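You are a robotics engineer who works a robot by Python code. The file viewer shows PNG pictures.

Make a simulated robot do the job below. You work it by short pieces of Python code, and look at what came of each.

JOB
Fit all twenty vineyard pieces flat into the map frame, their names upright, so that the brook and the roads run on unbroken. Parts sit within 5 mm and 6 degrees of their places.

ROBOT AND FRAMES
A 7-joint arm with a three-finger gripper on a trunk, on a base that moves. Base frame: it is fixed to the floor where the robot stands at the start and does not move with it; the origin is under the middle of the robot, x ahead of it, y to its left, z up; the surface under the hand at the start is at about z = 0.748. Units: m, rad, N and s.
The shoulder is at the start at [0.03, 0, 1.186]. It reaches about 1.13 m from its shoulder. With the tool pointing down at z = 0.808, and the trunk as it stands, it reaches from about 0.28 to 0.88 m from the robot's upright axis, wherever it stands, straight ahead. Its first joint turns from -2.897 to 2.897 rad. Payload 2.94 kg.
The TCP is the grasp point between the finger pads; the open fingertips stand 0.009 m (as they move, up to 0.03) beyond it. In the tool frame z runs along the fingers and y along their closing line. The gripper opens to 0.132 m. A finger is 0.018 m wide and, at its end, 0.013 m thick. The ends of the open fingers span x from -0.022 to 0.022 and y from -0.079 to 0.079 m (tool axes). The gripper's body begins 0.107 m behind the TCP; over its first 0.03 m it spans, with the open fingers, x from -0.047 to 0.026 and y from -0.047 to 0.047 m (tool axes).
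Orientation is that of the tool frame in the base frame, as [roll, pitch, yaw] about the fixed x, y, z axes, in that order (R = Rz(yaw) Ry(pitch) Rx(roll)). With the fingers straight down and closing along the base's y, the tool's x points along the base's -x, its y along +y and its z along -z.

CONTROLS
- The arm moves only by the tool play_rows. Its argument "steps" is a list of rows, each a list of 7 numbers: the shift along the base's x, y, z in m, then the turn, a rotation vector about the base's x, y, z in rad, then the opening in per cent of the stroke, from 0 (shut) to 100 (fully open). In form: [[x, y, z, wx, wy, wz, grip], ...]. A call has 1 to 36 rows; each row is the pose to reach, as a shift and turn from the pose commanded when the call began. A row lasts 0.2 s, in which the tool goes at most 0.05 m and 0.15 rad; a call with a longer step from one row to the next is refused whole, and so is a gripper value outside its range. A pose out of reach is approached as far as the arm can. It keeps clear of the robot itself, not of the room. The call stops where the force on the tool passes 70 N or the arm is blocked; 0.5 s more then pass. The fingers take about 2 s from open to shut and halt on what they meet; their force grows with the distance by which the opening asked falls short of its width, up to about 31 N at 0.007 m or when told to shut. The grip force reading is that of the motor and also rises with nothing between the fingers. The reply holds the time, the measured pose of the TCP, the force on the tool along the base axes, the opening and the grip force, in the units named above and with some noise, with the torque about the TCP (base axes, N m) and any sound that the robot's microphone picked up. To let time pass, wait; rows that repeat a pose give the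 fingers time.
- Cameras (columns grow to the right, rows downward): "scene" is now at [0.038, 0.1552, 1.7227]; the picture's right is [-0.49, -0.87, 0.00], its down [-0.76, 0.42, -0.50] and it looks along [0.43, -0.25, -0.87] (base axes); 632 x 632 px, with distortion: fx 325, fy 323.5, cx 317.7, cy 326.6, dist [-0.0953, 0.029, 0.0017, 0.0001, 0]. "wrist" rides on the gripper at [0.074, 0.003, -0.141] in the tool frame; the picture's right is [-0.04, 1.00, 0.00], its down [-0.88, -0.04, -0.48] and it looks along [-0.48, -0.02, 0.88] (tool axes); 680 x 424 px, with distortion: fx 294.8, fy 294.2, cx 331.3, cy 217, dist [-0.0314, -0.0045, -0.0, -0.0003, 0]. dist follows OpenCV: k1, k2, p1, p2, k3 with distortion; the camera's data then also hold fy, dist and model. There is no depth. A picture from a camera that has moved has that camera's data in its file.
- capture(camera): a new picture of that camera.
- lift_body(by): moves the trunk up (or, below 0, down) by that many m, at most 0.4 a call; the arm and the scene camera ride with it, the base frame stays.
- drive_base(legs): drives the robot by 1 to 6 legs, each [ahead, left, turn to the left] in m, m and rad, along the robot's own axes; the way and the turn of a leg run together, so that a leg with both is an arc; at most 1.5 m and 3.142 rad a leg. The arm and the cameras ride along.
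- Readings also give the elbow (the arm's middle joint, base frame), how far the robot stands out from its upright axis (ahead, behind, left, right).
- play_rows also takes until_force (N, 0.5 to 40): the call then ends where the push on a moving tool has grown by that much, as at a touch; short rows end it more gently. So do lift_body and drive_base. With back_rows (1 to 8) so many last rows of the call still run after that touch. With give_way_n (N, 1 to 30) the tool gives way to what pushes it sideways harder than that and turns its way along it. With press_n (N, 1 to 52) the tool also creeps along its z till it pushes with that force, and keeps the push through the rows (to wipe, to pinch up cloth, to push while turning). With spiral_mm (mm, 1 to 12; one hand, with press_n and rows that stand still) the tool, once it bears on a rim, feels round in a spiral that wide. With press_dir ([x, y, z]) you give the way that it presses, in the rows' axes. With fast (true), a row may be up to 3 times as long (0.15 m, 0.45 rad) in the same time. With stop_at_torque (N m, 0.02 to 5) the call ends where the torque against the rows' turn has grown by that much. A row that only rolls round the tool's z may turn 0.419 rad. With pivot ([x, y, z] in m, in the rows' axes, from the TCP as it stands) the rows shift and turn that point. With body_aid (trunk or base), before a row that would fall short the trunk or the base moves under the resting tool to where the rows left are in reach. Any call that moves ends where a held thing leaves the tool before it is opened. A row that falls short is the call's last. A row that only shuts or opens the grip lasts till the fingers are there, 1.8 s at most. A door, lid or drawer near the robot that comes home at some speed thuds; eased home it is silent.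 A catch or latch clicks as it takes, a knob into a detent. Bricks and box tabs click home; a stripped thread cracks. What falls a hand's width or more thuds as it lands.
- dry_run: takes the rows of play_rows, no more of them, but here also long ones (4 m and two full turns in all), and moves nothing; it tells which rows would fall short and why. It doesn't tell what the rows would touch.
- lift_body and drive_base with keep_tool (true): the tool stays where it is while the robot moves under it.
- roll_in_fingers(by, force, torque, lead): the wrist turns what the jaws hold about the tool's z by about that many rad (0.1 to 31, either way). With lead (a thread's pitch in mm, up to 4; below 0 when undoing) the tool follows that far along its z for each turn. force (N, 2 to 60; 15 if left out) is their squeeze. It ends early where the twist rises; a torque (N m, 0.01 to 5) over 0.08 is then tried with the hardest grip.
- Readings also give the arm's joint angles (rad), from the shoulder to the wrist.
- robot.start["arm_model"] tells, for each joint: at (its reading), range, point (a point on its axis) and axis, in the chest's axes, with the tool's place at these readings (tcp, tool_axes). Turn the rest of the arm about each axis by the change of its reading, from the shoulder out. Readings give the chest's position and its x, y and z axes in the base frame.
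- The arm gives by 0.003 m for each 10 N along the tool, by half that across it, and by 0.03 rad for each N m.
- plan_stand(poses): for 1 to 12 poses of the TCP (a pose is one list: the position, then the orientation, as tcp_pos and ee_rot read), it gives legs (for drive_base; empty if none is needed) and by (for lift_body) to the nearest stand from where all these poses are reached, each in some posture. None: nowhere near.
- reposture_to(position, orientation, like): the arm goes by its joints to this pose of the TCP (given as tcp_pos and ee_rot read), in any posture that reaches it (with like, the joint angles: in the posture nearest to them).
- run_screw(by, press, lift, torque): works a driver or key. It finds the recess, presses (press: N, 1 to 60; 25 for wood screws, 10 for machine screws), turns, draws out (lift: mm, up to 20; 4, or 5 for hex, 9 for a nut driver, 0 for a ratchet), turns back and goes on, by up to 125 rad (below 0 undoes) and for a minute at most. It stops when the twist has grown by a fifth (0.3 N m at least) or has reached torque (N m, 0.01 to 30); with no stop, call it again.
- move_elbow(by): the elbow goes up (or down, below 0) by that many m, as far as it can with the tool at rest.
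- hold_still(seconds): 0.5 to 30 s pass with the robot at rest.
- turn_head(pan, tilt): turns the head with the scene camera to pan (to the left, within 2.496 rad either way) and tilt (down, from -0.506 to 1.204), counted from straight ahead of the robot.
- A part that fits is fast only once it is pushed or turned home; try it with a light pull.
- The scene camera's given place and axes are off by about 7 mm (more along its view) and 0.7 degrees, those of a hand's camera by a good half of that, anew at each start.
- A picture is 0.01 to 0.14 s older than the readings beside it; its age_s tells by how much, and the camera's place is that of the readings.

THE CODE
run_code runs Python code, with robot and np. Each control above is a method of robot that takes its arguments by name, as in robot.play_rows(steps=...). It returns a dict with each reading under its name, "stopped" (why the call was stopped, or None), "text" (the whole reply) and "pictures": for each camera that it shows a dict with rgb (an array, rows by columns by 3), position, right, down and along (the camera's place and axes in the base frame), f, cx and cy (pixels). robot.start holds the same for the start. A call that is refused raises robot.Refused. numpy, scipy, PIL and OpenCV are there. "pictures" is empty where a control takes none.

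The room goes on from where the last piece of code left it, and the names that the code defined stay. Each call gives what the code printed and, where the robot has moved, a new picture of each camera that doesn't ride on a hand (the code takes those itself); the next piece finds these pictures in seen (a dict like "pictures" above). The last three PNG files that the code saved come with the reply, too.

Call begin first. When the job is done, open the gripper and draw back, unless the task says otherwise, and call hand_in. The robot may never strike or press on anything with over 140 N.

Request:
begin()

```text
The code runs in /workdir/runs/start0.
time_s: 0.0
tcp_pos: [0.4779, -0.1433, 1.032]
ee_rot: [-3.141, -0.002, 3.141]
force: [1.4, 0.2, -0.3]
ft_torque: [-0.03, 0.03, 0.03]
gripper_width: 0.1321
gripper_force: 0.0
joint angles: [0.312, 0.059, 0.457, 1.897, 0.002, 0.724, -0.312]
elbow: [0.1841, -0.0477, 1.5837]
trunk travel left (down, up): [-0.25, 0.29]
robot x, y, heading: [-0.0014, 0.002, -0.001]
stands out: [0.54, 0.27, 0.272, 0.27]
chest position: [0.0038, -0.0009, 1.1851]
chest axes: [[1.0, 0.0, -0.0036], [0.0, 1.0, 0.0001], [0.0036, -0.0001, 1.0]]
head pan, tilt: [-0.511, 1.045]
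at 0 s; pictures: scene
```

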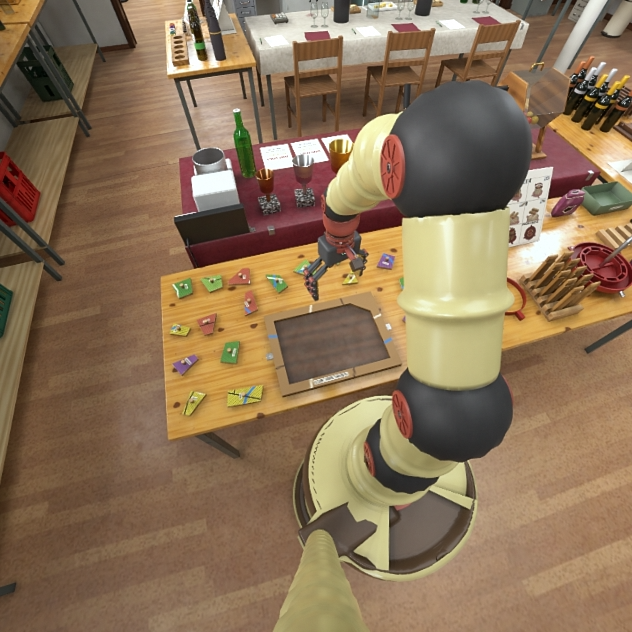

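```python
import cv2, time
from PIL import Image
print(robot.start.keys())
for k,v in robot.start.items():
    if k!='pictures': print(k, v)
r=robot.capture(camera='wrist')
p=r['pictures']['wrist']
print({k:v for k,v in p.items() if k!='rgb'})
Image.fromarray(p['rgb']).resize((1360,848),Image.LANCZOS).save('w0.png')
s=robot.start['pictures']['scene']
print({k:v for k,v in s.items() if k!='rgb'})
Image.fromarray(s['rgb'][200:460,140:480]).resize((1360,1040),Image.LANCZOS).save('s0.png')
```

```text
dict_keys(['stopped', 'text', 'time_s', 'tcp_pos', 'ee_rot', 'force', 'ft_torque', 'gripper_width', 'gripper_force', 'joint angles', 'elbow', 'trunk travel left (down, up)', 'robot x, y, heading', 'stands out', 'chest position', 'chest axes', 'head pan, tilt', 'pictures', 'arm_model'])
stopped None
text time_s: 0.0
tcp_pos: [0.4779, -0.1433, 1.032]
ee_rot: [-3.141, -0.002, 3.141]
force: [1.4, 0.2, -0.3]
ft_torque: [-0.03, 0.03, 0.03]
gripper_width: 0.1321
gripper_force: 0.0
joint angles: [0.312, 0.059, 0.457, 1.897, 0.002, 0.724, -0.312]
elbow: [0.1841, -0.0477, 1.5837]
trunk travel left (down, up): [-0.25, 0.29]
robot x, y, heading: [-0.0014, 0.002, -0.001]
stands out: [0.54, 0.27, 0.272, 0.27]
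chest position: [0.0038, -0.0009, 1.1851]
chest axes: [[1.0, 0.0, -0.0036], [0.0, 1.0, 0.0001], [0.0036, -0.0001, 1.0]]
head pan, tilt: [-0.511, 1.045]
time_s 0.0
tcp_pos [0.4779, -0.1433, 1.032]
ee_rot [-3.141, -0.002, 3.141]
force [1.4, 0.2, -0.3]
ft_torque [-0.03, 0.03, 0.03]
gripper_width 0.1321
gripper_force 0.0
joint angles [0.312, 0.059, 0.457, 1.897, 0.002, 0.724, -0.312]
elbow [0.1841, -0.0477, 1.5837]
trunk travel left (down, up) [-0.25, 0.29]
robot x, y, heading [-0.0014, 0.002, -0.001]
stands out [0.54, 0.27, 0.272, 0.27]
chest position [0.0038, -0.0009, 1.1851]
chest axes [[1.0, 0.0, -0.0036], [0.0, 1.0, 0.0001], [0.0036, -0.0001, 1.0]]
head pan, tilt [-0.511, 1.045]
arm_model {'at': [0.31224, 0.05986, 0.45797, 1.8977, 0.00105, 0.72344, -0.31294], 'range': [[-2.86234, 2.86234], [-1.46608, 2.05949], [-0.45379, 1.65806], [0.03491, 2.56563], [-2.86234, 2.86234], [-2.00713, 2.00713], [-3.00197, 3.00197]], 'point': [[0.0264, 0.0001, -0.1768], [0.0257, 0.0001, 0.0012], [0.0377, -0.004, 0.2244], [0.1767, -0.0491, 0.3986], [0.29, -0.0856, 0.3278], [0.4681, -0.1429, 0.1186], [0.4686, -0.1429, 0.0486]], 'axis': [[0.0036, -0.0001, -1.0], [0.3072, 0.9516, 0.001], [0.3072, 0.9516, 0.001], [0.3072, 0.9516, 0.001], [0.6345, -0.204, -0.7456], [0.3079, 0.9514, 0.0017], [0.0062, -0.0002, -1.0]], 'slides': [False, False, False, False, False, False, False], 'tcp': [0.4698, -0.1429, -0.1494], 'tool_axes': [[-1.0, 0.0, -0.0062], [0.0, 1.0, -0.0002], [0.0062, -0.0002, -1.0]]}
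{'position': array([ 0.4038, -0.1384,  1.172 ]), 'right': array([ 0.0455,  0.999 , -0.0012]), 'down': array([ 0.8796, -0.0394,  0.4742]), 'along': array([ 0.4737, -0.0226, -0.8804]), 'f': 294.8, 'cx': 331.3, 'cy': 217.0, 'fy': 294.2, 'dist': array([-0.0314, -0.0045, -0.    , -0.0003,  0.    ]), 'model': 'radial', 'age_s': 0.026}
{'position': array([0.038 , 0.1552, 1.7227]), 'right': array([-0.4898, -0.8718,  0.0017]), 'down': array([-0.7561,  0.4238, -0.4987]), 'along': array([ 0.4341, -0.2456, -0.8668]), 'f': 325.0, 'cx': 317.7, 'cy': 326.6, 'fy': 323.5, 'dist': array([-0.0953,  0.029 ,  0.0017,  0.0001,  0.    ]), 'model': 'radial', 'age_s': 0.042}
at 0 s; pictures: w0.png, s0.png
```

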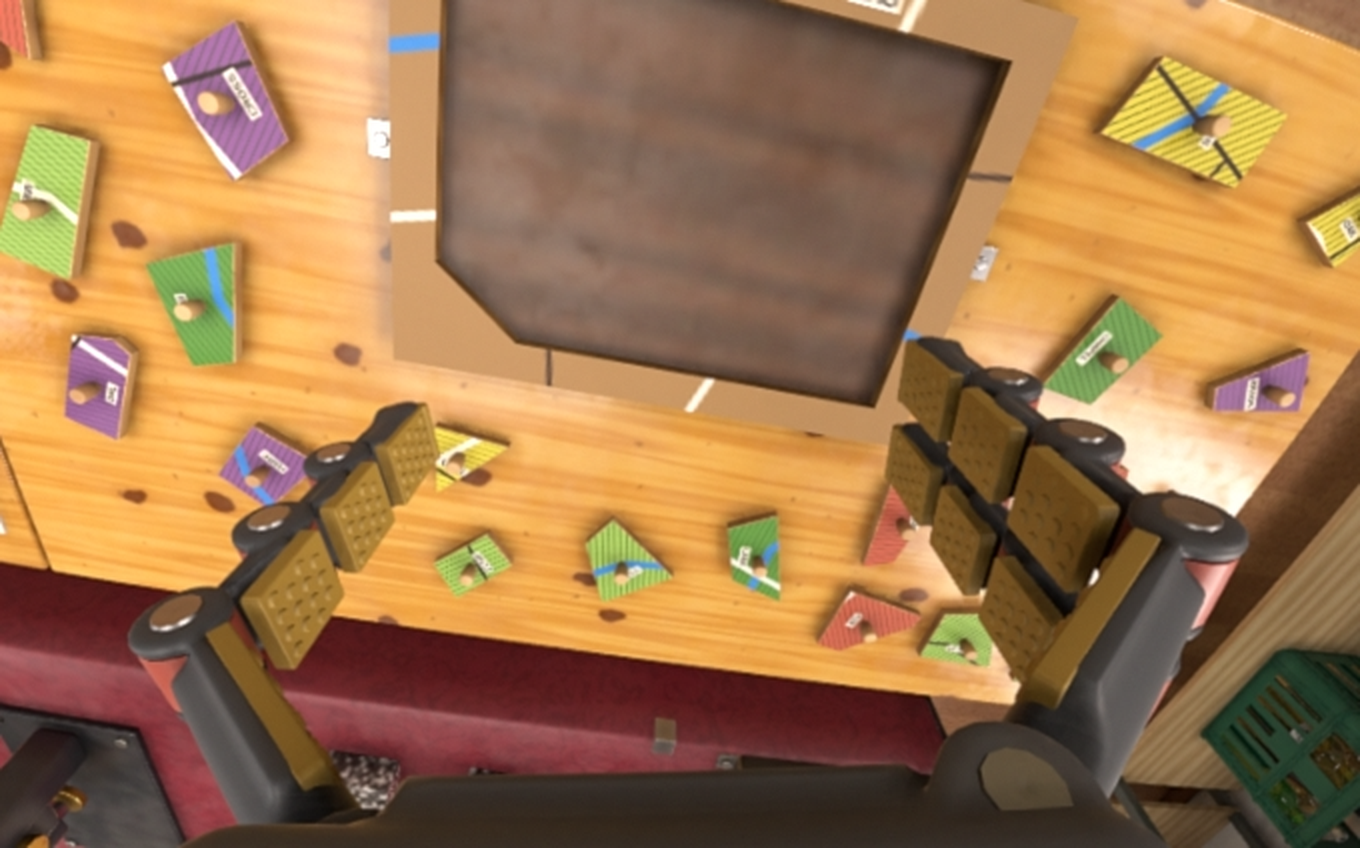

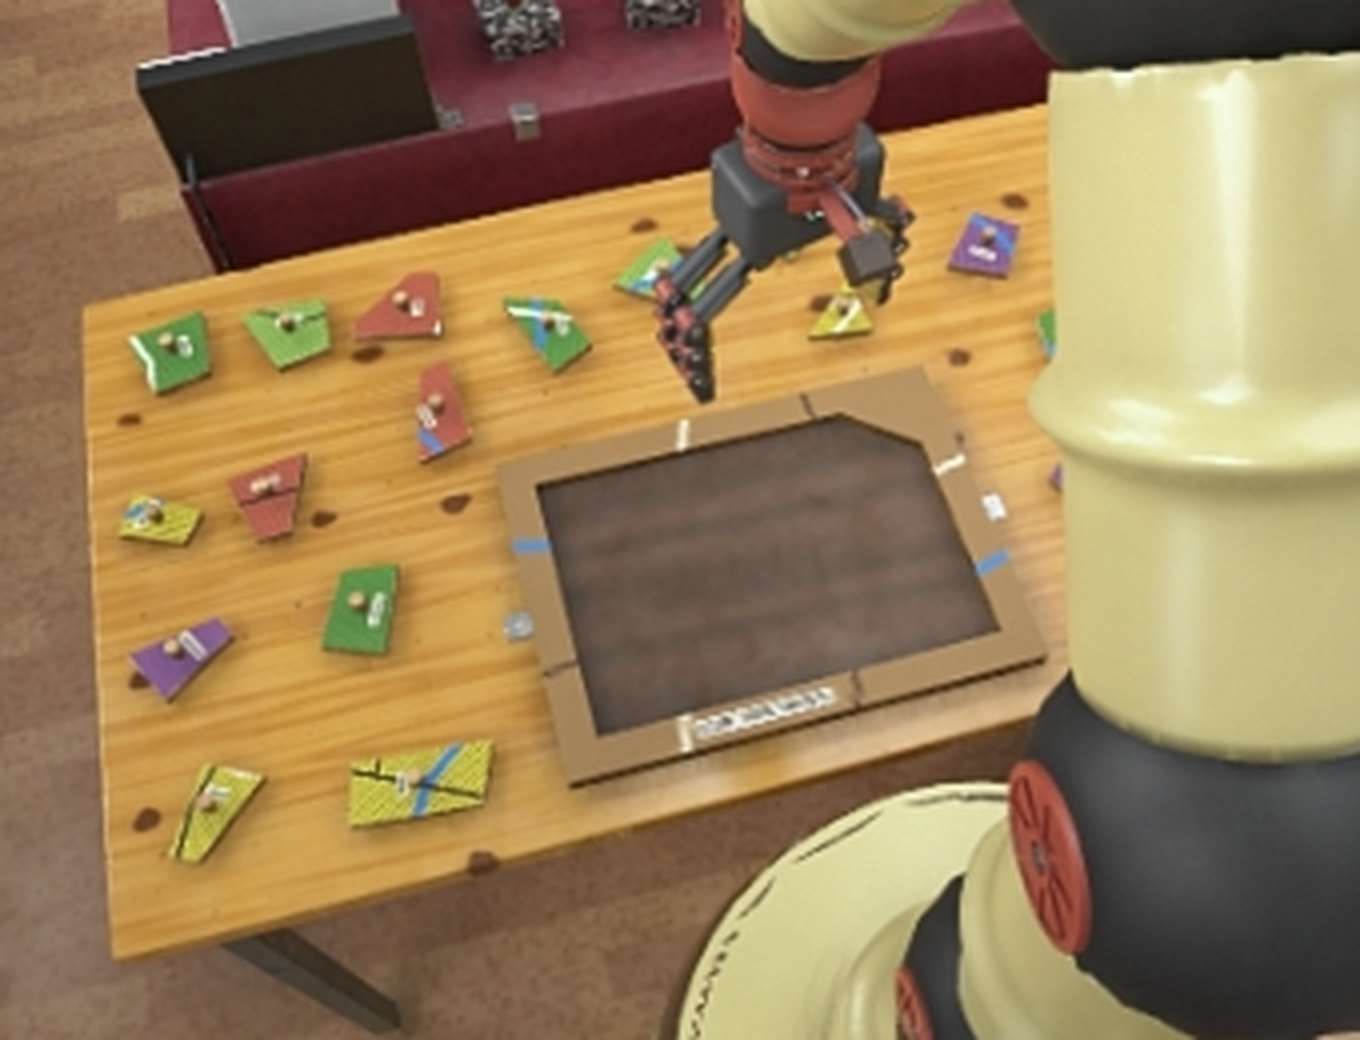

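```python
from scipy.spatial.transform import Rotation as Rot
from scipy.optimize import least_squares
import pickle, os
def camK(p): return np.array([[p['f'],0,p['cx']],[0,p['fy'],p['cy']],[0,0,1.]])
def camR(p): return np.array([p['right'],p['down'],p['along']]).T
def proj(p,X):
    X=np.asarray(X,float); R=camR(p)
    c=(X-p['position'])@R
    x=c[...,0]/c[...,2]; y=c[...,1]/c[...,2]
    k1,k2,p1,p2,k3=p['dist']; r2=x*x+y*y
    d=1+k1*r2+k2*r2*r2+k3*r2**3
    xd=x*d+2*p1*x*y+p2*(r2+2*x*x); yd=y*d+p1*(r2+2*y*y)+2*p2*x*y
    uv=np.stack([p['f']*xd+p['cx'],p['fy']*yd+p['cy']],-1)
    uv[(c[...,2]<=0.01)|(r2>3.0)]=-1e4
    return uv
def ray(p,uv):
    uv=np.asarray(uv,float).reshape(-1,1,2)
    n=cv2.undistortPointsIter(uv,camK(p),np.array(p['dist']),None,None,(3,50,1e-10)).reshape(-1,2)
    d=np.c_[n,np.ones(len(n))]@camR(p).T
    return d
def back(p,uv,z):
    d=ray(p,uv); t=(z-p['position'][2])/d[:,2]
    return p['position']+d*t[:,None]
def ortho(p,x0,x1,y0,y1,z,res,interp=cv2.INTER_CUBIC):
    # picture up = +x, picture right = -y
    xs=np.arange(x1,x0,-res); ys=np.arange(y1,y0,-res)
    Y,X=np.meshgrid(ys,xs)
    uv=proj(p,np.stack([X,Y,np.full_like(X,z)],-1)).astype(np.float32)
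    return cv2.remap(p['rgb'],uv[...,0],uv[...,1],interp)
def grid(im,x0,x1,y0,y1,res,step=0.1):
    im=im.copy()
    for x in np.arange(np.ceil(x0/step)*step,x1,step):
        v=int((x1-x)/res); cv2.line(im,(0,v),(im.shape[1],v),(255,255,255),1); cv2.putText(im,'%.2f'%x,(2,v-2),0,0.5,(0,255,255),1)
    for y in np.arange(np.ceil(y0/step)*step,y1,step):
        u=int((y1-y)/res); cv2.line(im,(u,0),(u,im.shape[0]),(255,255,255),1); cv2.putText(im,'%.2f'%y,(u+2,14),0,0.5,(0,255,255),1)
    return im
def save(im,n): Image.fromarray(im).save(n)
a=(0.1,1.0,-0.8,0.6)
save(grid(ortho(s,*a,0.748,0.001),*a,0.001),'o_s.png')
save(grid(ortho(p,*a,0.748,0.001),*a,0.001),'o_w.png')
print(r.keys())
```

```text
dict_keys(['stopped', 'text', 'taken', 'pictures'])
at 0 s; pictures: o_s.png, o_w.png
```

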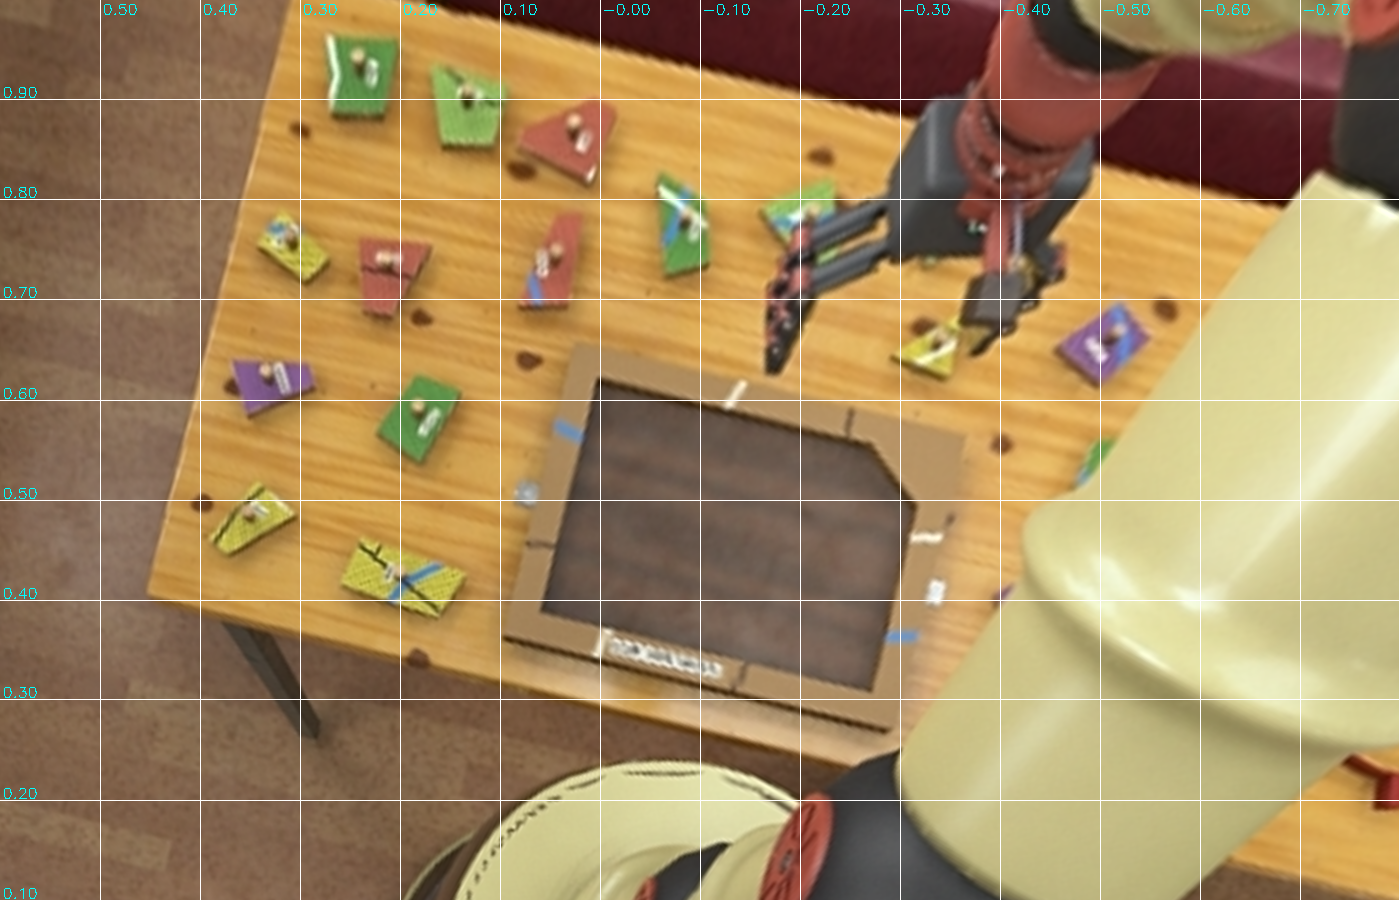

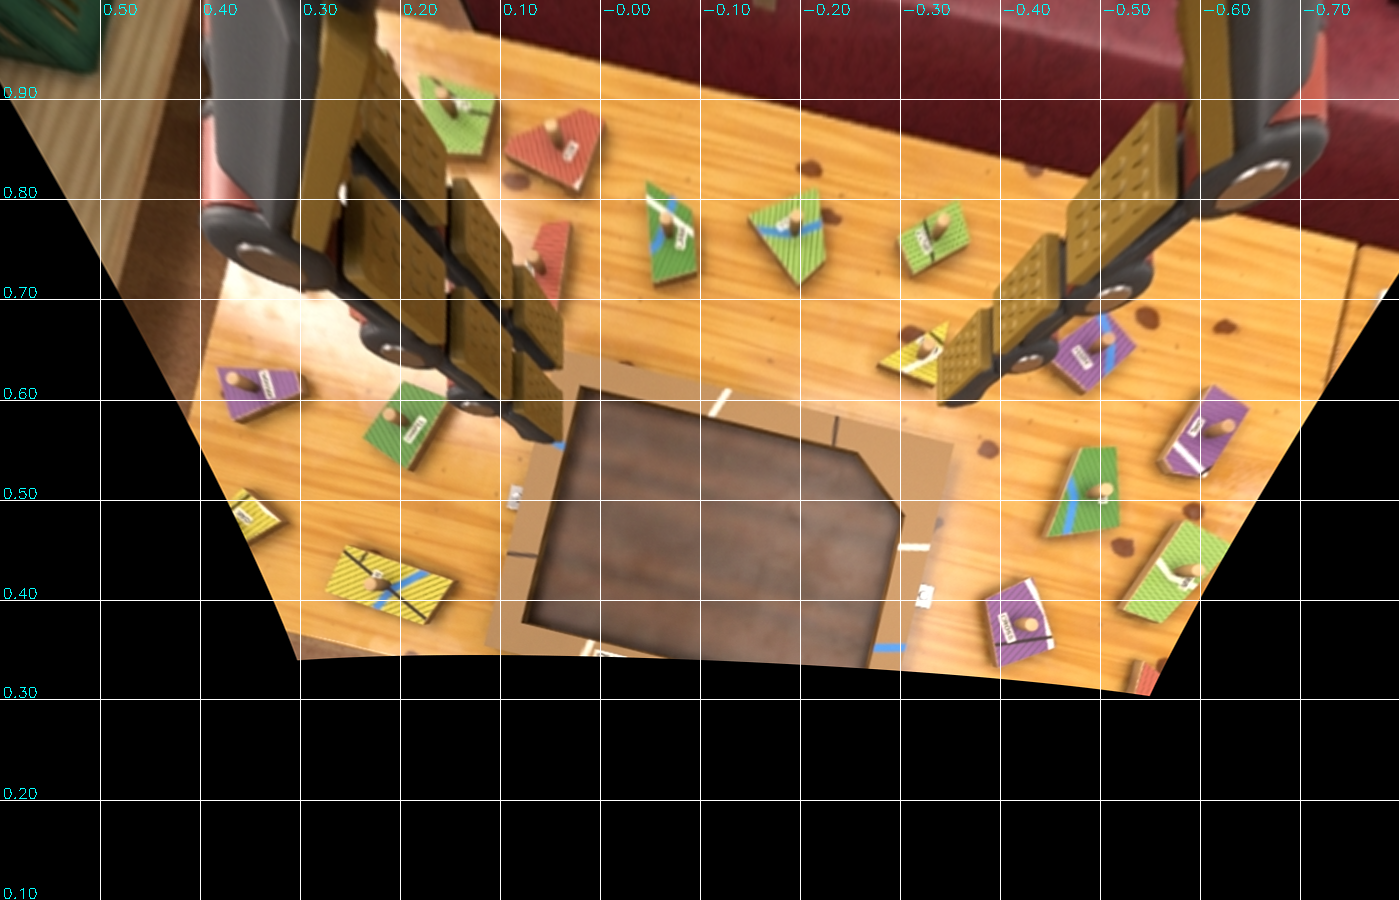

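```python
t0=time.time()
for i in range(4):
    r=robot.hold_still(seconds=0.5)
    print(r['tcp_pos'],r['ee_rot'],r['force'],r['robot x, y, heading'],r['gripper_width'])
print(time.time()-t0)
t0=time.time()
for i in range(4):
    r=robot.capture(camera='wrist'); q=r['pictures']['wrist']
    print(q['position'],q['right'],q['along'],q['age_s'])
print(r['text'], r['taken'])
print(time.time()-t0)
print(os.cpu_count(), cv2.__version__)
```

```text
[0.4779, -0.1436, 1.0321] [-3.141, -0.002, 3.141] [-0.2, 0.0, 0.4] [-0.0014, 0.002, -0.001] 0.1321
[0.4779, -0.1434, 1.0319] [-3.141, -0.002, 3.141] [-0.3, -0.6, 0.6] [-0.0014, 0.002, -0.001] 0.1321
[0.4779, -0.1434, 1.0319] [-3.141, -0.002, 3.141] [0.4, 0.4, -0.6] [-0.0014, 0.002, -0.001] 0.1321
[0.4779, -0.1434, 1.0319] [-3.141, -0.002, 3.141] [0.0, 0.5, 0.0] [-0.0014, 0.002, -0.001] 0.1321
1.6219730377197266
[ 0.4039 -0.1385  1.1719] [ 0.0455  0.999  -0.0012] [ 0.4727 -0.0226 -0.8809] 0.027
[ 0.4039 -0.1385  1.1719] [ 0.0455  0.999  -0.0012] [ 0.4727 -0.0226 -0.8809] 0.027
[ 0.4039 -0.1385  1.1719] [ 0.0455  0.999  -0.0012] [ 0.4727 -0.0226 -0.8809] 0.027
[ 0.4039 -0.1385  1.1719] [ 0.0455  0.999  -0.0012] [ 0.4727 -0.0226 -0.8809] 0.027
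taken 
6.370483636856079
2 4.12.0
at 2 s; pictures: scene
```

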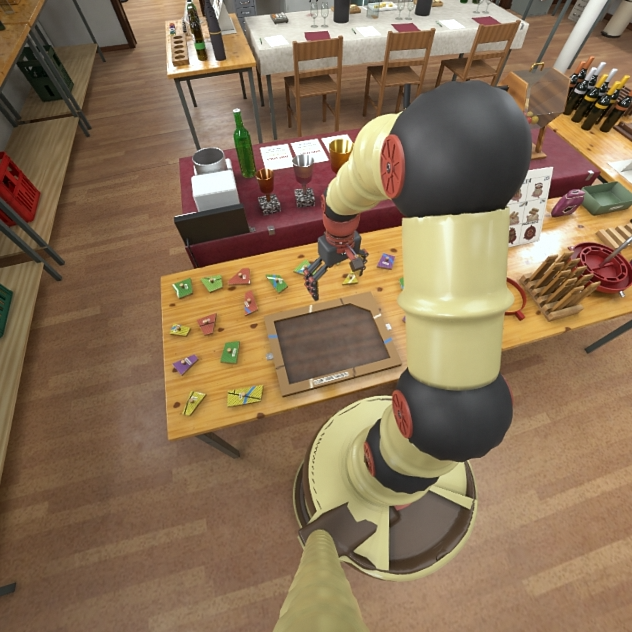

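```python
LAST={'r':robot.hold_still(seconds=0.5)}
GRIP={'g':100.0}
def Rt(psi,tilt=0.0,side=0.0):
    # tool pointing down, turned by psi about base z; tilt>0 makes the camera look more straight down
    return Rot.from_euler('z',psi).as_matrix()@Rot.from_euler('y',tilt).as_matrix()@Rot.from_euler('x',side).as_matrix()@np.diag([-1.,1,-1])
def pose(r=None):
    r=r or LAST['r']
    return np.array(r['tcp_pos']),Rot.from_euler('xyz',r['ee_rot']).as_matrix()
def psi_of(R): 
    return np.arctan2(-R[1,0],-R[0,0])
def wrap(a): return (a+np.pi)%(2*np.pi)-np.pi
def play(rows,**kw):
    r=robot.play_rows(steps=[[float(v) for v in row] for row in rows],**kw)
    LAST['r']=r
    if r['stopped']: print('STOPPED:',r['stopped'])
    return r
def mkrows(dp,rv,g,v=0.04,w=0.12,hold=1):
    n=int(max(1,np.ceil(np.linalg.norm(dp)/v),np.ceil(np.linalg.norm(rv)/w)))
    fr=list(np.arange(1,n+1)/n)
    if n>=3:
        st=np.r_[0.4,np.ones(n-1),0.45,0.15]; fr=list(np.cumsum(st)/st.sum())
    fr+= [1.0]*hold
    return [list(dp*f)+list(rv*f)+[g] for f in fr]
def goto(P,R=None,g=None,v=0.04,w=0.12,hold=1,**kw):
    p0,R0=pose()
    if R is None: R=R0
    if g is not None: GRIP['g']=float(g)
    dp=np.array(P,float)-p0; rv=Rot.from_matrix(R@R0.T).as_rotvec()
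    rows=mkrows(dp,rv,GRIP['g'],v,w,hold)
    assert len(rows)<=36,len(rows)
    return play(rows,**kw)
def dry(P,R):
    p0,R0=pose(); dp=np.array(P,float)-p0; rv=Rot.from_matrix(R@R0.T).as_rotvec()
    return robot.dry_run(steps=[[float(x) for x in row] for row in mkrows(dp,rv,GRIP['g'],0.1,0.3,0)])['text']
VIEWS=[]
def snap(tag=''):
    q=robot.capture(camera='wrist')['pictures']['wrist']
    q=dict(q); q['tag']=tag; r=LAST['r']
    q['tcp']=np.array(r['tcp_pos']); q['rot']=np.array(r['ee_rot']); q['gw']=r['gripper_width']; q['q']=r['joint angles']; q['id']=len(VIEWS)
    VIEWS.append(q); pickle.dump(q,open('view%04d.pkl'%q['id'],'wb'))
    return q
def big(q,s=2): return cv2.resize(q['rgb'],None,fx=s,fy=s,interpolation=cv2.INTER_CUBIC)
def brief(r): print(r['time_s'],r['tcp_pos'],r['ee_rot'],'F',r['force'],'w',r['gripper_width'],r['gripper_force'],'q',r['joint angles'])
r=goto([0.45,-0.12,1.0],Rt(-0.2,0.2)); brief(r); print(r['text']); a=snap('frame')
r=goto([0.42,-0.45,1.0],Rt(-0.5,0.2)); brief(r); b=snap('right')
save(big(a),'a.png'); save(big(b),'b.png')
```

```text
4.6 [0.4473, -0.1185, 1.0007] [3.14, -0.191, 2.945] F [0.0, 0.5, 0.0] w 0.1321 0.0 q [0.272, 0.145, 0.466, 1.868, -0.016, 0.853, -0.063]
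time_s: 4.6
tcp_pos: [0.4473, -0.1185, 1.0007]
ee_rot: [3.14, -0.191, 2.945]
force: [0.0, 0.5, 0.0]
ft_torque: [0.0, 0.02, 0.0]
gripper_width: 0.1321
gripper_force: 0.0
joint angles: [0.272, 0.145, 0.466, 1.868, -0.016, 0.853, -0.063]
elbow: [0.2175, -0.053, 1.5676]
joints allow a turn about the tool's z of: [2.967, -2.793]
trunk travel left (down, up): [-0.25, 0.29]
robot x, y, heading: [-0.0014, 0.002, -0.001]
stands out: [0.56, 0.27, 0.272, 0.27]
chest position: [0.0039, -0.0008, 1.1851]
chest axes: [[1.0, 0.0, -0.0037], [0.0, 1.0, 0.0], [0.0037, 0.0, 1.0]]
head pan, tilt: [-0.511, 1.045]
8.2 [0.4212, -0.4501, 0.9996] [3.141, -0.207, 2.639] F [-0.2, 0.2, -0.4] w 0.1321 0.0 q [0.829, 0.492, 0.353, 1.429, -0.072, 1.061, -0.284]
at 8 s; pictures: scene, a.png, b.png
```

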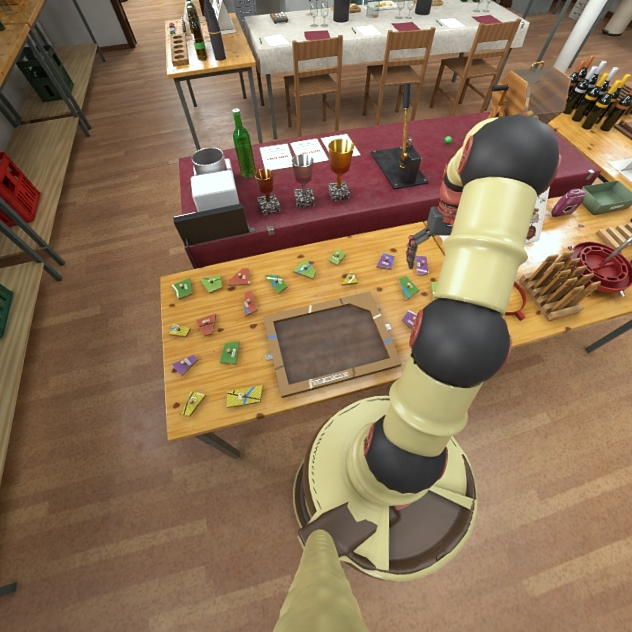

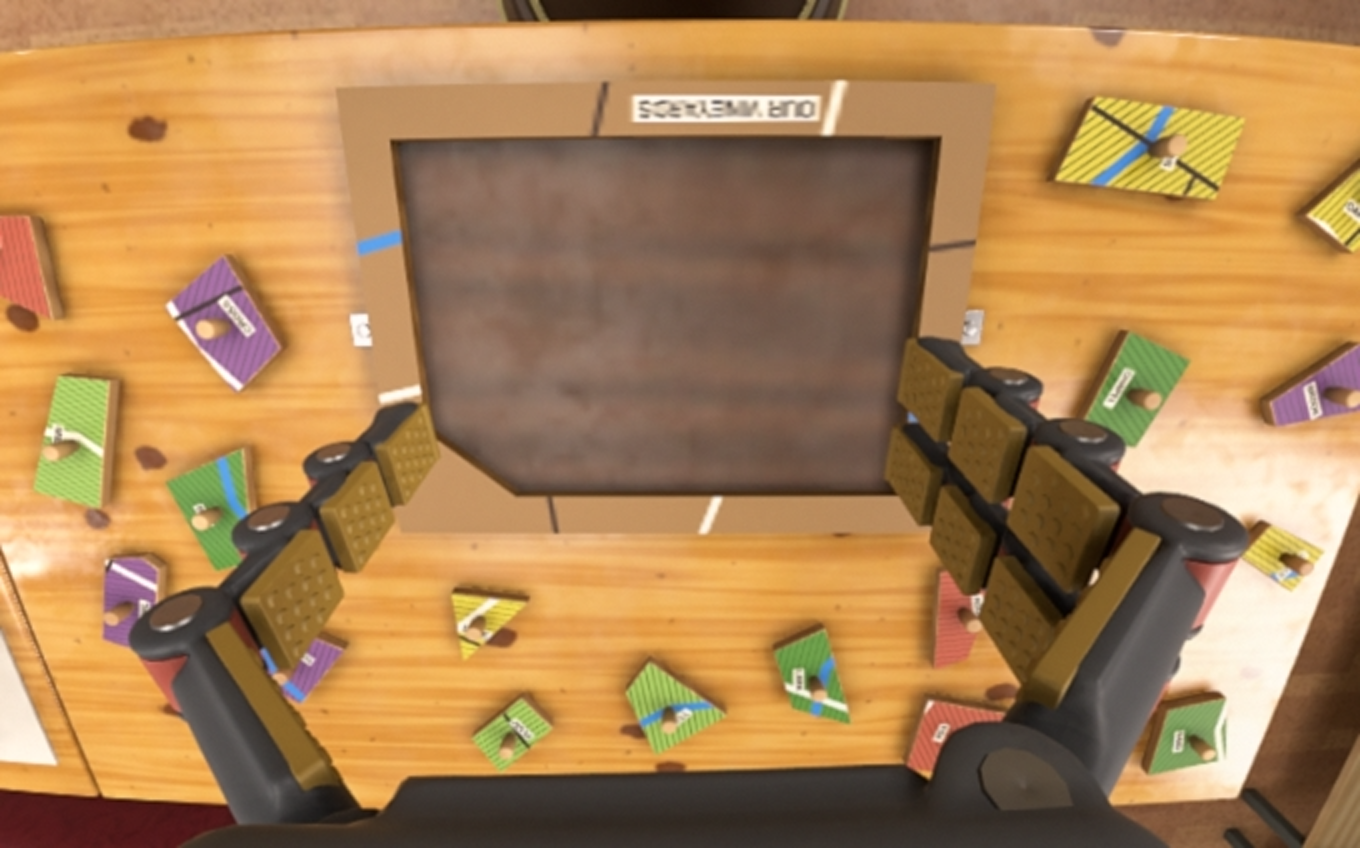

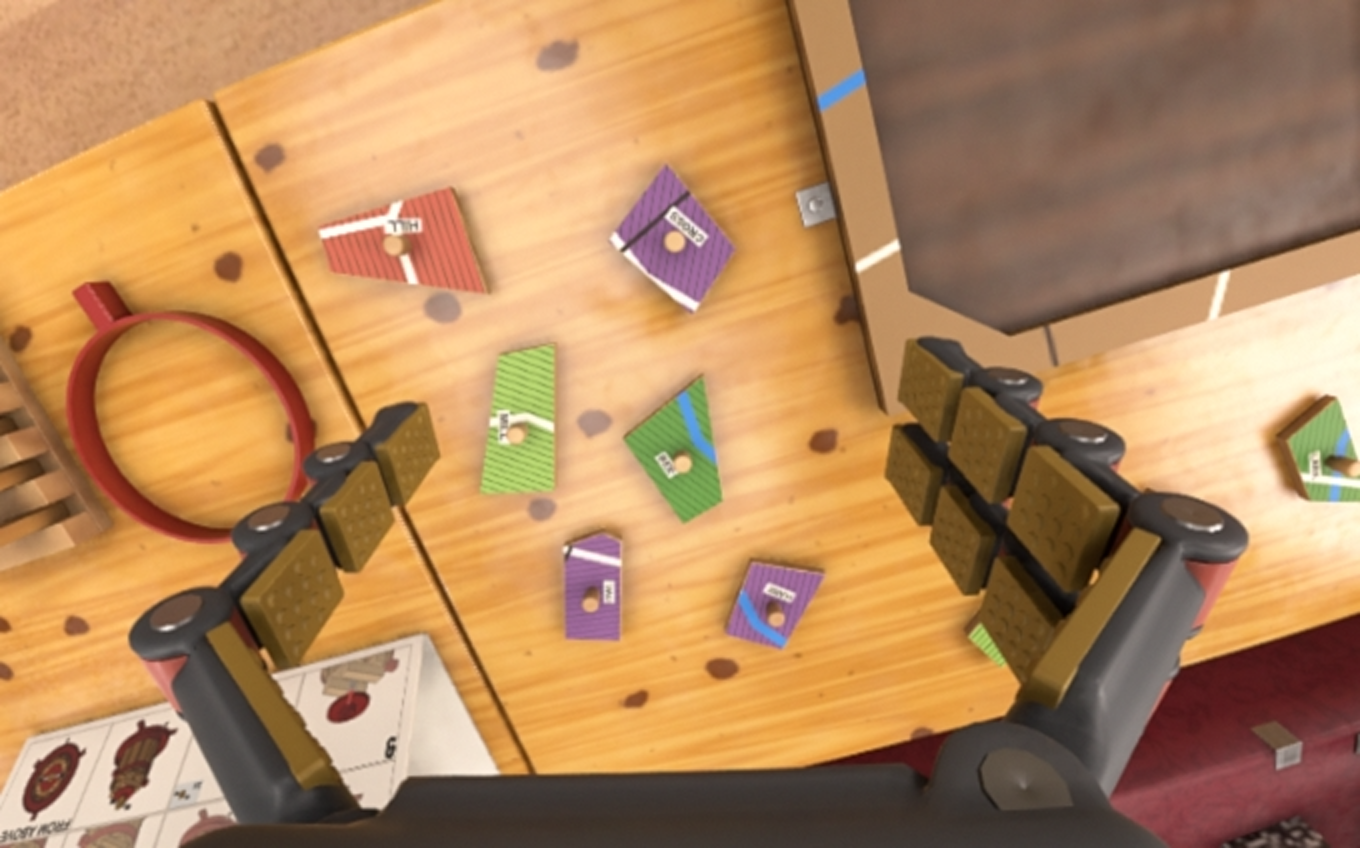

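```python
print('card base',back(b,[[215,318],[250,385],[15,367]],0.748))
print('ring',back(b,[[155,215]],0.77))
PC={'HILL':(197,122),'CROSS':(337,121),'MILL':(258,216),'BEE':(341,231),'OWL':(295,300),'HARE':(388,307)}
for k,v in PC.items(): print(k,back(b,[v],0.78))
s2=seen['scene']
save(cv2.resize(s2['rgb'][130:360,380:632],None,fx=4,fy=4,interpolation=cv2.INTER_CUBIC),'a.png')
print(back(s2,[[505,248],[540,240]],0.748))
r=robot.hold_still(seconds=0.5); LAST['r']=r; brief(r)
```

```text
card base [[ 0.53551978 -0.73980571  0.748     ]
 [ 0.67694025 -0.77300104  0.748     ]
 [ 0.43272458 -1.13678313  0.748     ]]
ring [[ 0.3536873  -0.69258297  0.77      ]]
HILL [[ 0.29085923 -0.56253669  0.78      ]]
CROSS [[ 0.37893999 -0.41670937  0.78      ]]
MILL [[ 0.42750494 -0.567567    0.78      ]]
BEE [[ 0.5022464  -0.48442053  0.78      ]]
OWL [[ 0.55890327 -0.59535146  0.78      ]]
HARE [[ 0.63859838 -0.48578093  0.78      ]]
[[ 0.47498688 -0.99469314  0.748     ]
 [ 0.43448715 -1.17475091  0.748     ]]
8.7 [0.4211, -0.4494, 1.0012] [3.141, -0.207, 2.639] F [0.5, 0.1, 0.2] w 0.1321 0.0 q [0.829, 0.492, 0.351, 1.428, -0.072, 1.061, -0.284]
at 9 s; pictures: scene, a.png
```

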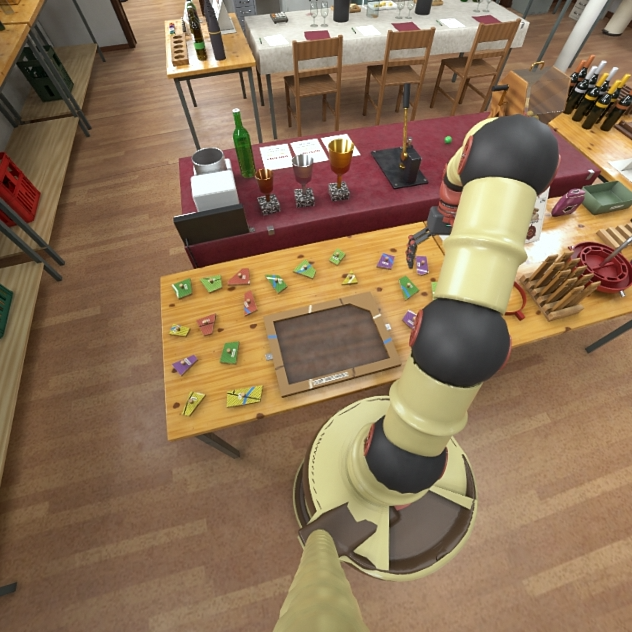

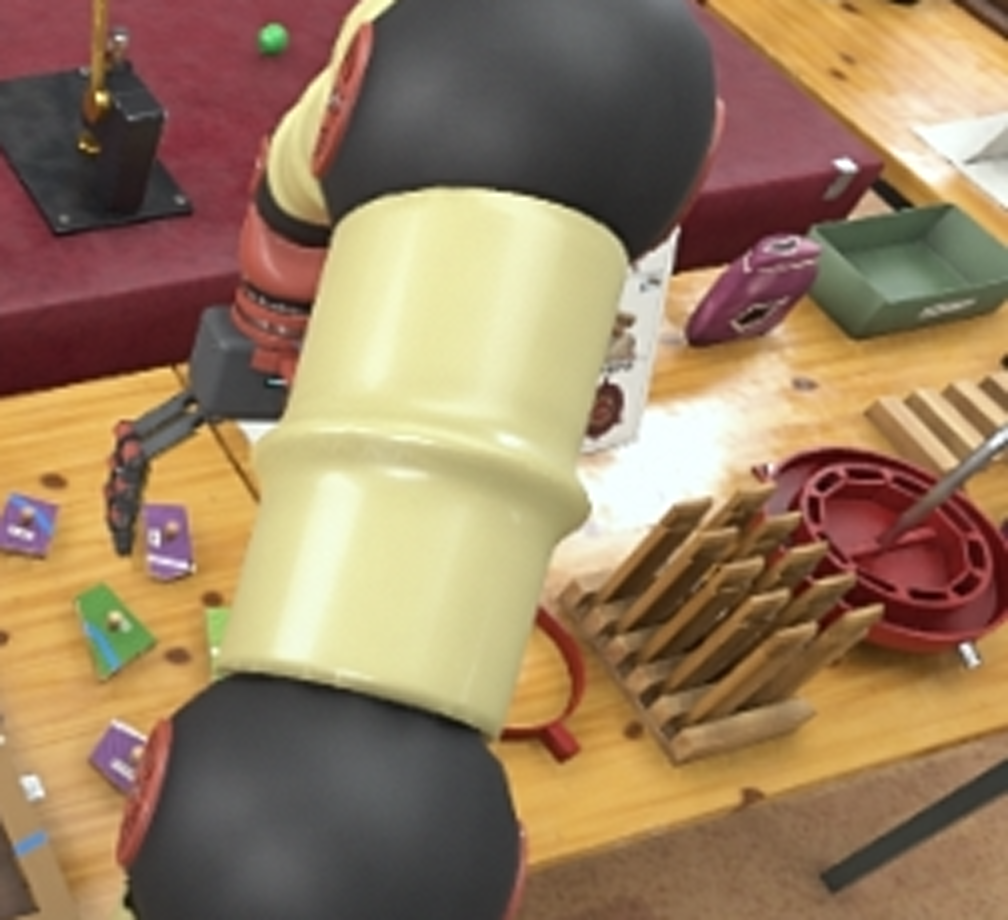

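```python
def settle(t=0.5):
    LAST['r']=robot.hold_still(seconds=t); return LAST['r']
def look(xy,psi,z=0.825,tilt=0.0,off=0.035,tag='',side=0.0):
    R=Rt(psi,tilt,side)
    # put the point xy about 'off' behind the TCP (towards the camera)
    P=np.array([xy[0]+off*np.cos(psi),xy[1]+off*np.sin(psi),z])
    r=goto(P,R,hold=2); r=settle()
    e=np.array(r['tcp_pos'])-P
    q=snap(tag); print(q['id'],tag,np.round(e*1000,1),r['force'],r['joint angles'])
    return q
P0={'HILL':(0.291,-0.562),'CROSS':(0.379,-0.417),'MILL':(0.428,-0.568),'BEE':(0.502,-0.484),'OWL':(0.559,-0.595),'HARE':(0.639,-0.486)}
ims=[]
for k in ['CROSS','HILL','MILL','BEE','OWL','HARE']:
    q=look(P0[k],-0.3,tag=k); ims.append(q['rgb'])
save(np.vstack([np.hstack(ims[i:i+2]) for i in (0,2,4)]),'a.png')
```

```text
2 CROSS [-0.3 -2.9  0.1] [-0.6, -0.3, 0.6] [0.843, 0.557, 0.553, 1.531, -0.005, 0.499, -0.534]
3 HILL [ 0.6  3.9 -2. ] [0.3, -1.1, 0.1] [1.096, 0.684, 0.485, 1.36, 0.009, 0.607, -0.81]
4 MILL [ 1.  -1.8  1.8] [0.3, -0.1, 0.2] [0.934, 0.869, 0.374, 1.117, 0.005, 0.778, -0.634]
5 BEE [ 0.1 -1.5 -1.9] [-0.5, 0.6, 1.1] [0.777, 0.834, 0.4, 1.161, -0.003, 0.744, -0.475]
6 OWL [-2.3 -0.5  0.8] [0.0, -1.3, 0.1] [0.826, 1.222, 0.159, 0.698, 0.002, 1.058, -0.527]
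7 HARE [-0.3  1.9  0.7] [0.1, -0.7, 0.6] [0.658, 1.155, 0.202, 0.77, 0.002, 1.007, -0.36]
at 22 s; pictures: scene, a.png
```

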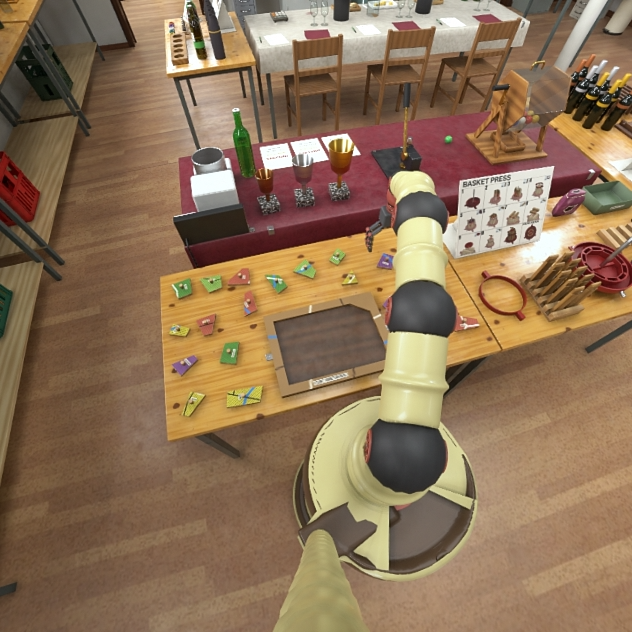

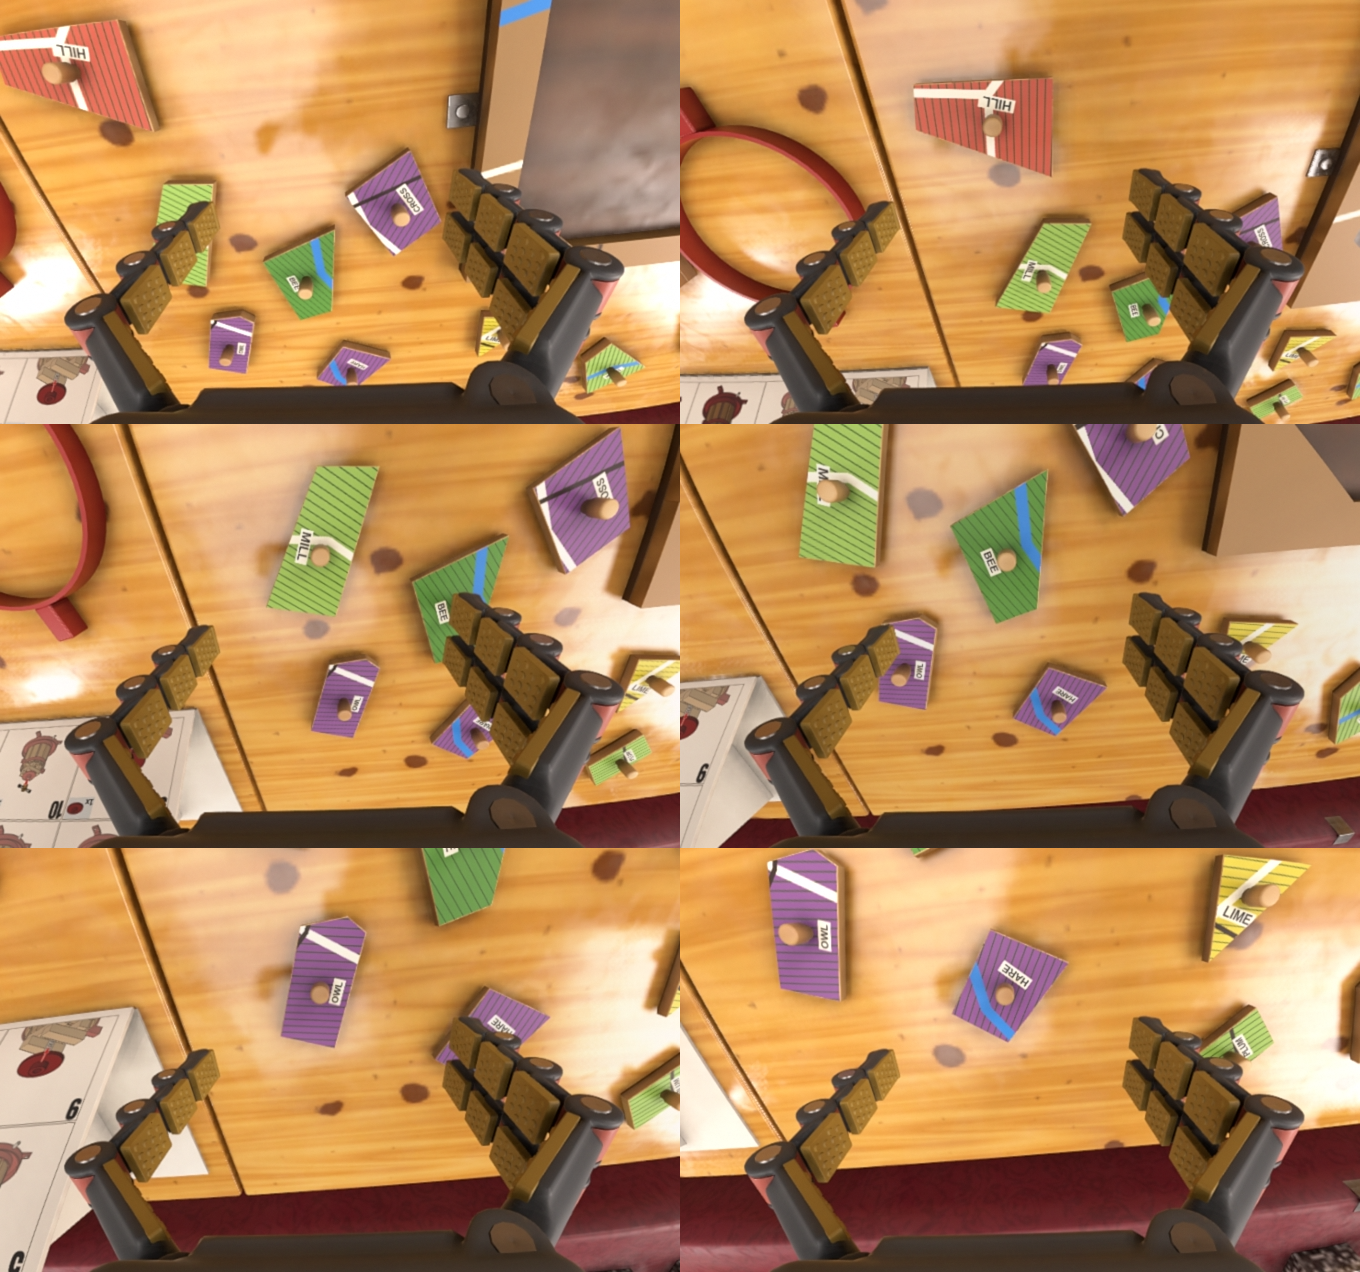

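```python
for q in VIEWS: print(q['id'],q['position'],q['along'],q['tcp'],q['rot'],q['age_s'])
A=(0.2,0.72,-0.72,-0.25)
ims=[grid(ortho(VIEWS[i],*A,0.758,0.001),*A,0.001) for i in (1,2,3,4,5,7)]
save(np.vstack([np.hstack(ims[:3]),np.hstack(ims[3:])]),'a.png')
save(big(VIEWS[2]),'b.png')
```

```text
0 [ 0.4059 -0.107   1.1542] [ 0.289  -0.0764 -0.9543] [ 0.4473 -0.1185  1.0007] [ 3.14  -0.191  2.945] 0.023
1 [ 0.3852 -0.4257  1.1525] [ 0.2408 -0.1535 -0.9583] [ 0.4212 -0.4501  0.9996] [ 3.141 -0.207  2.639] 0.03
2 [ 0.3458 -0.4047  0.9661] [ 0.4439 -0.1634 -0.8811] [ 0.4121 -0.4302  0.8251] [-3.14  -0.004  2.838] 0.049
3 [ 0.2555 -0.5442  0.9639] [ 0.4529 -0.1569 -0.8777] [ 0.325  -0.5684  0.823 ] [3.139 0.004 2.847] 0.043
4 [ 0.3924 -0.555   0.9672] [ 0.4484 -0.1602 -0.8794] [ 0.4624 -0.5801  0.8268] [3.141e+00 1.000e-03 2.837e+00] 0.037
5 [ 0.4671 -0.4695  0.9649] [ 0.4451 -0.1599 -0.8811] [ 0.5355 -0.4958  0.8231] [-3.139e+00 -3.000e-03  2.842e+00] 0.031
6 [ 0.5228 -0.5804  0.9661] [ 0.448  -0.16   -0.8796] [ 0.5901 -0.6058  0.8258] [ 3.139e+00 -1.000e-03  2.841e+00] 0.025
7 [ 0.6045 -0.4687  0.9667] [ 0.4477 -0.1584 -0.88  ] [ 0.6721 -0.4944  0.8257] [ 3.139e+00 -1.000e-03  2.841e+00] 0.019
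at 22 s; pictures: a.png, b.png
```

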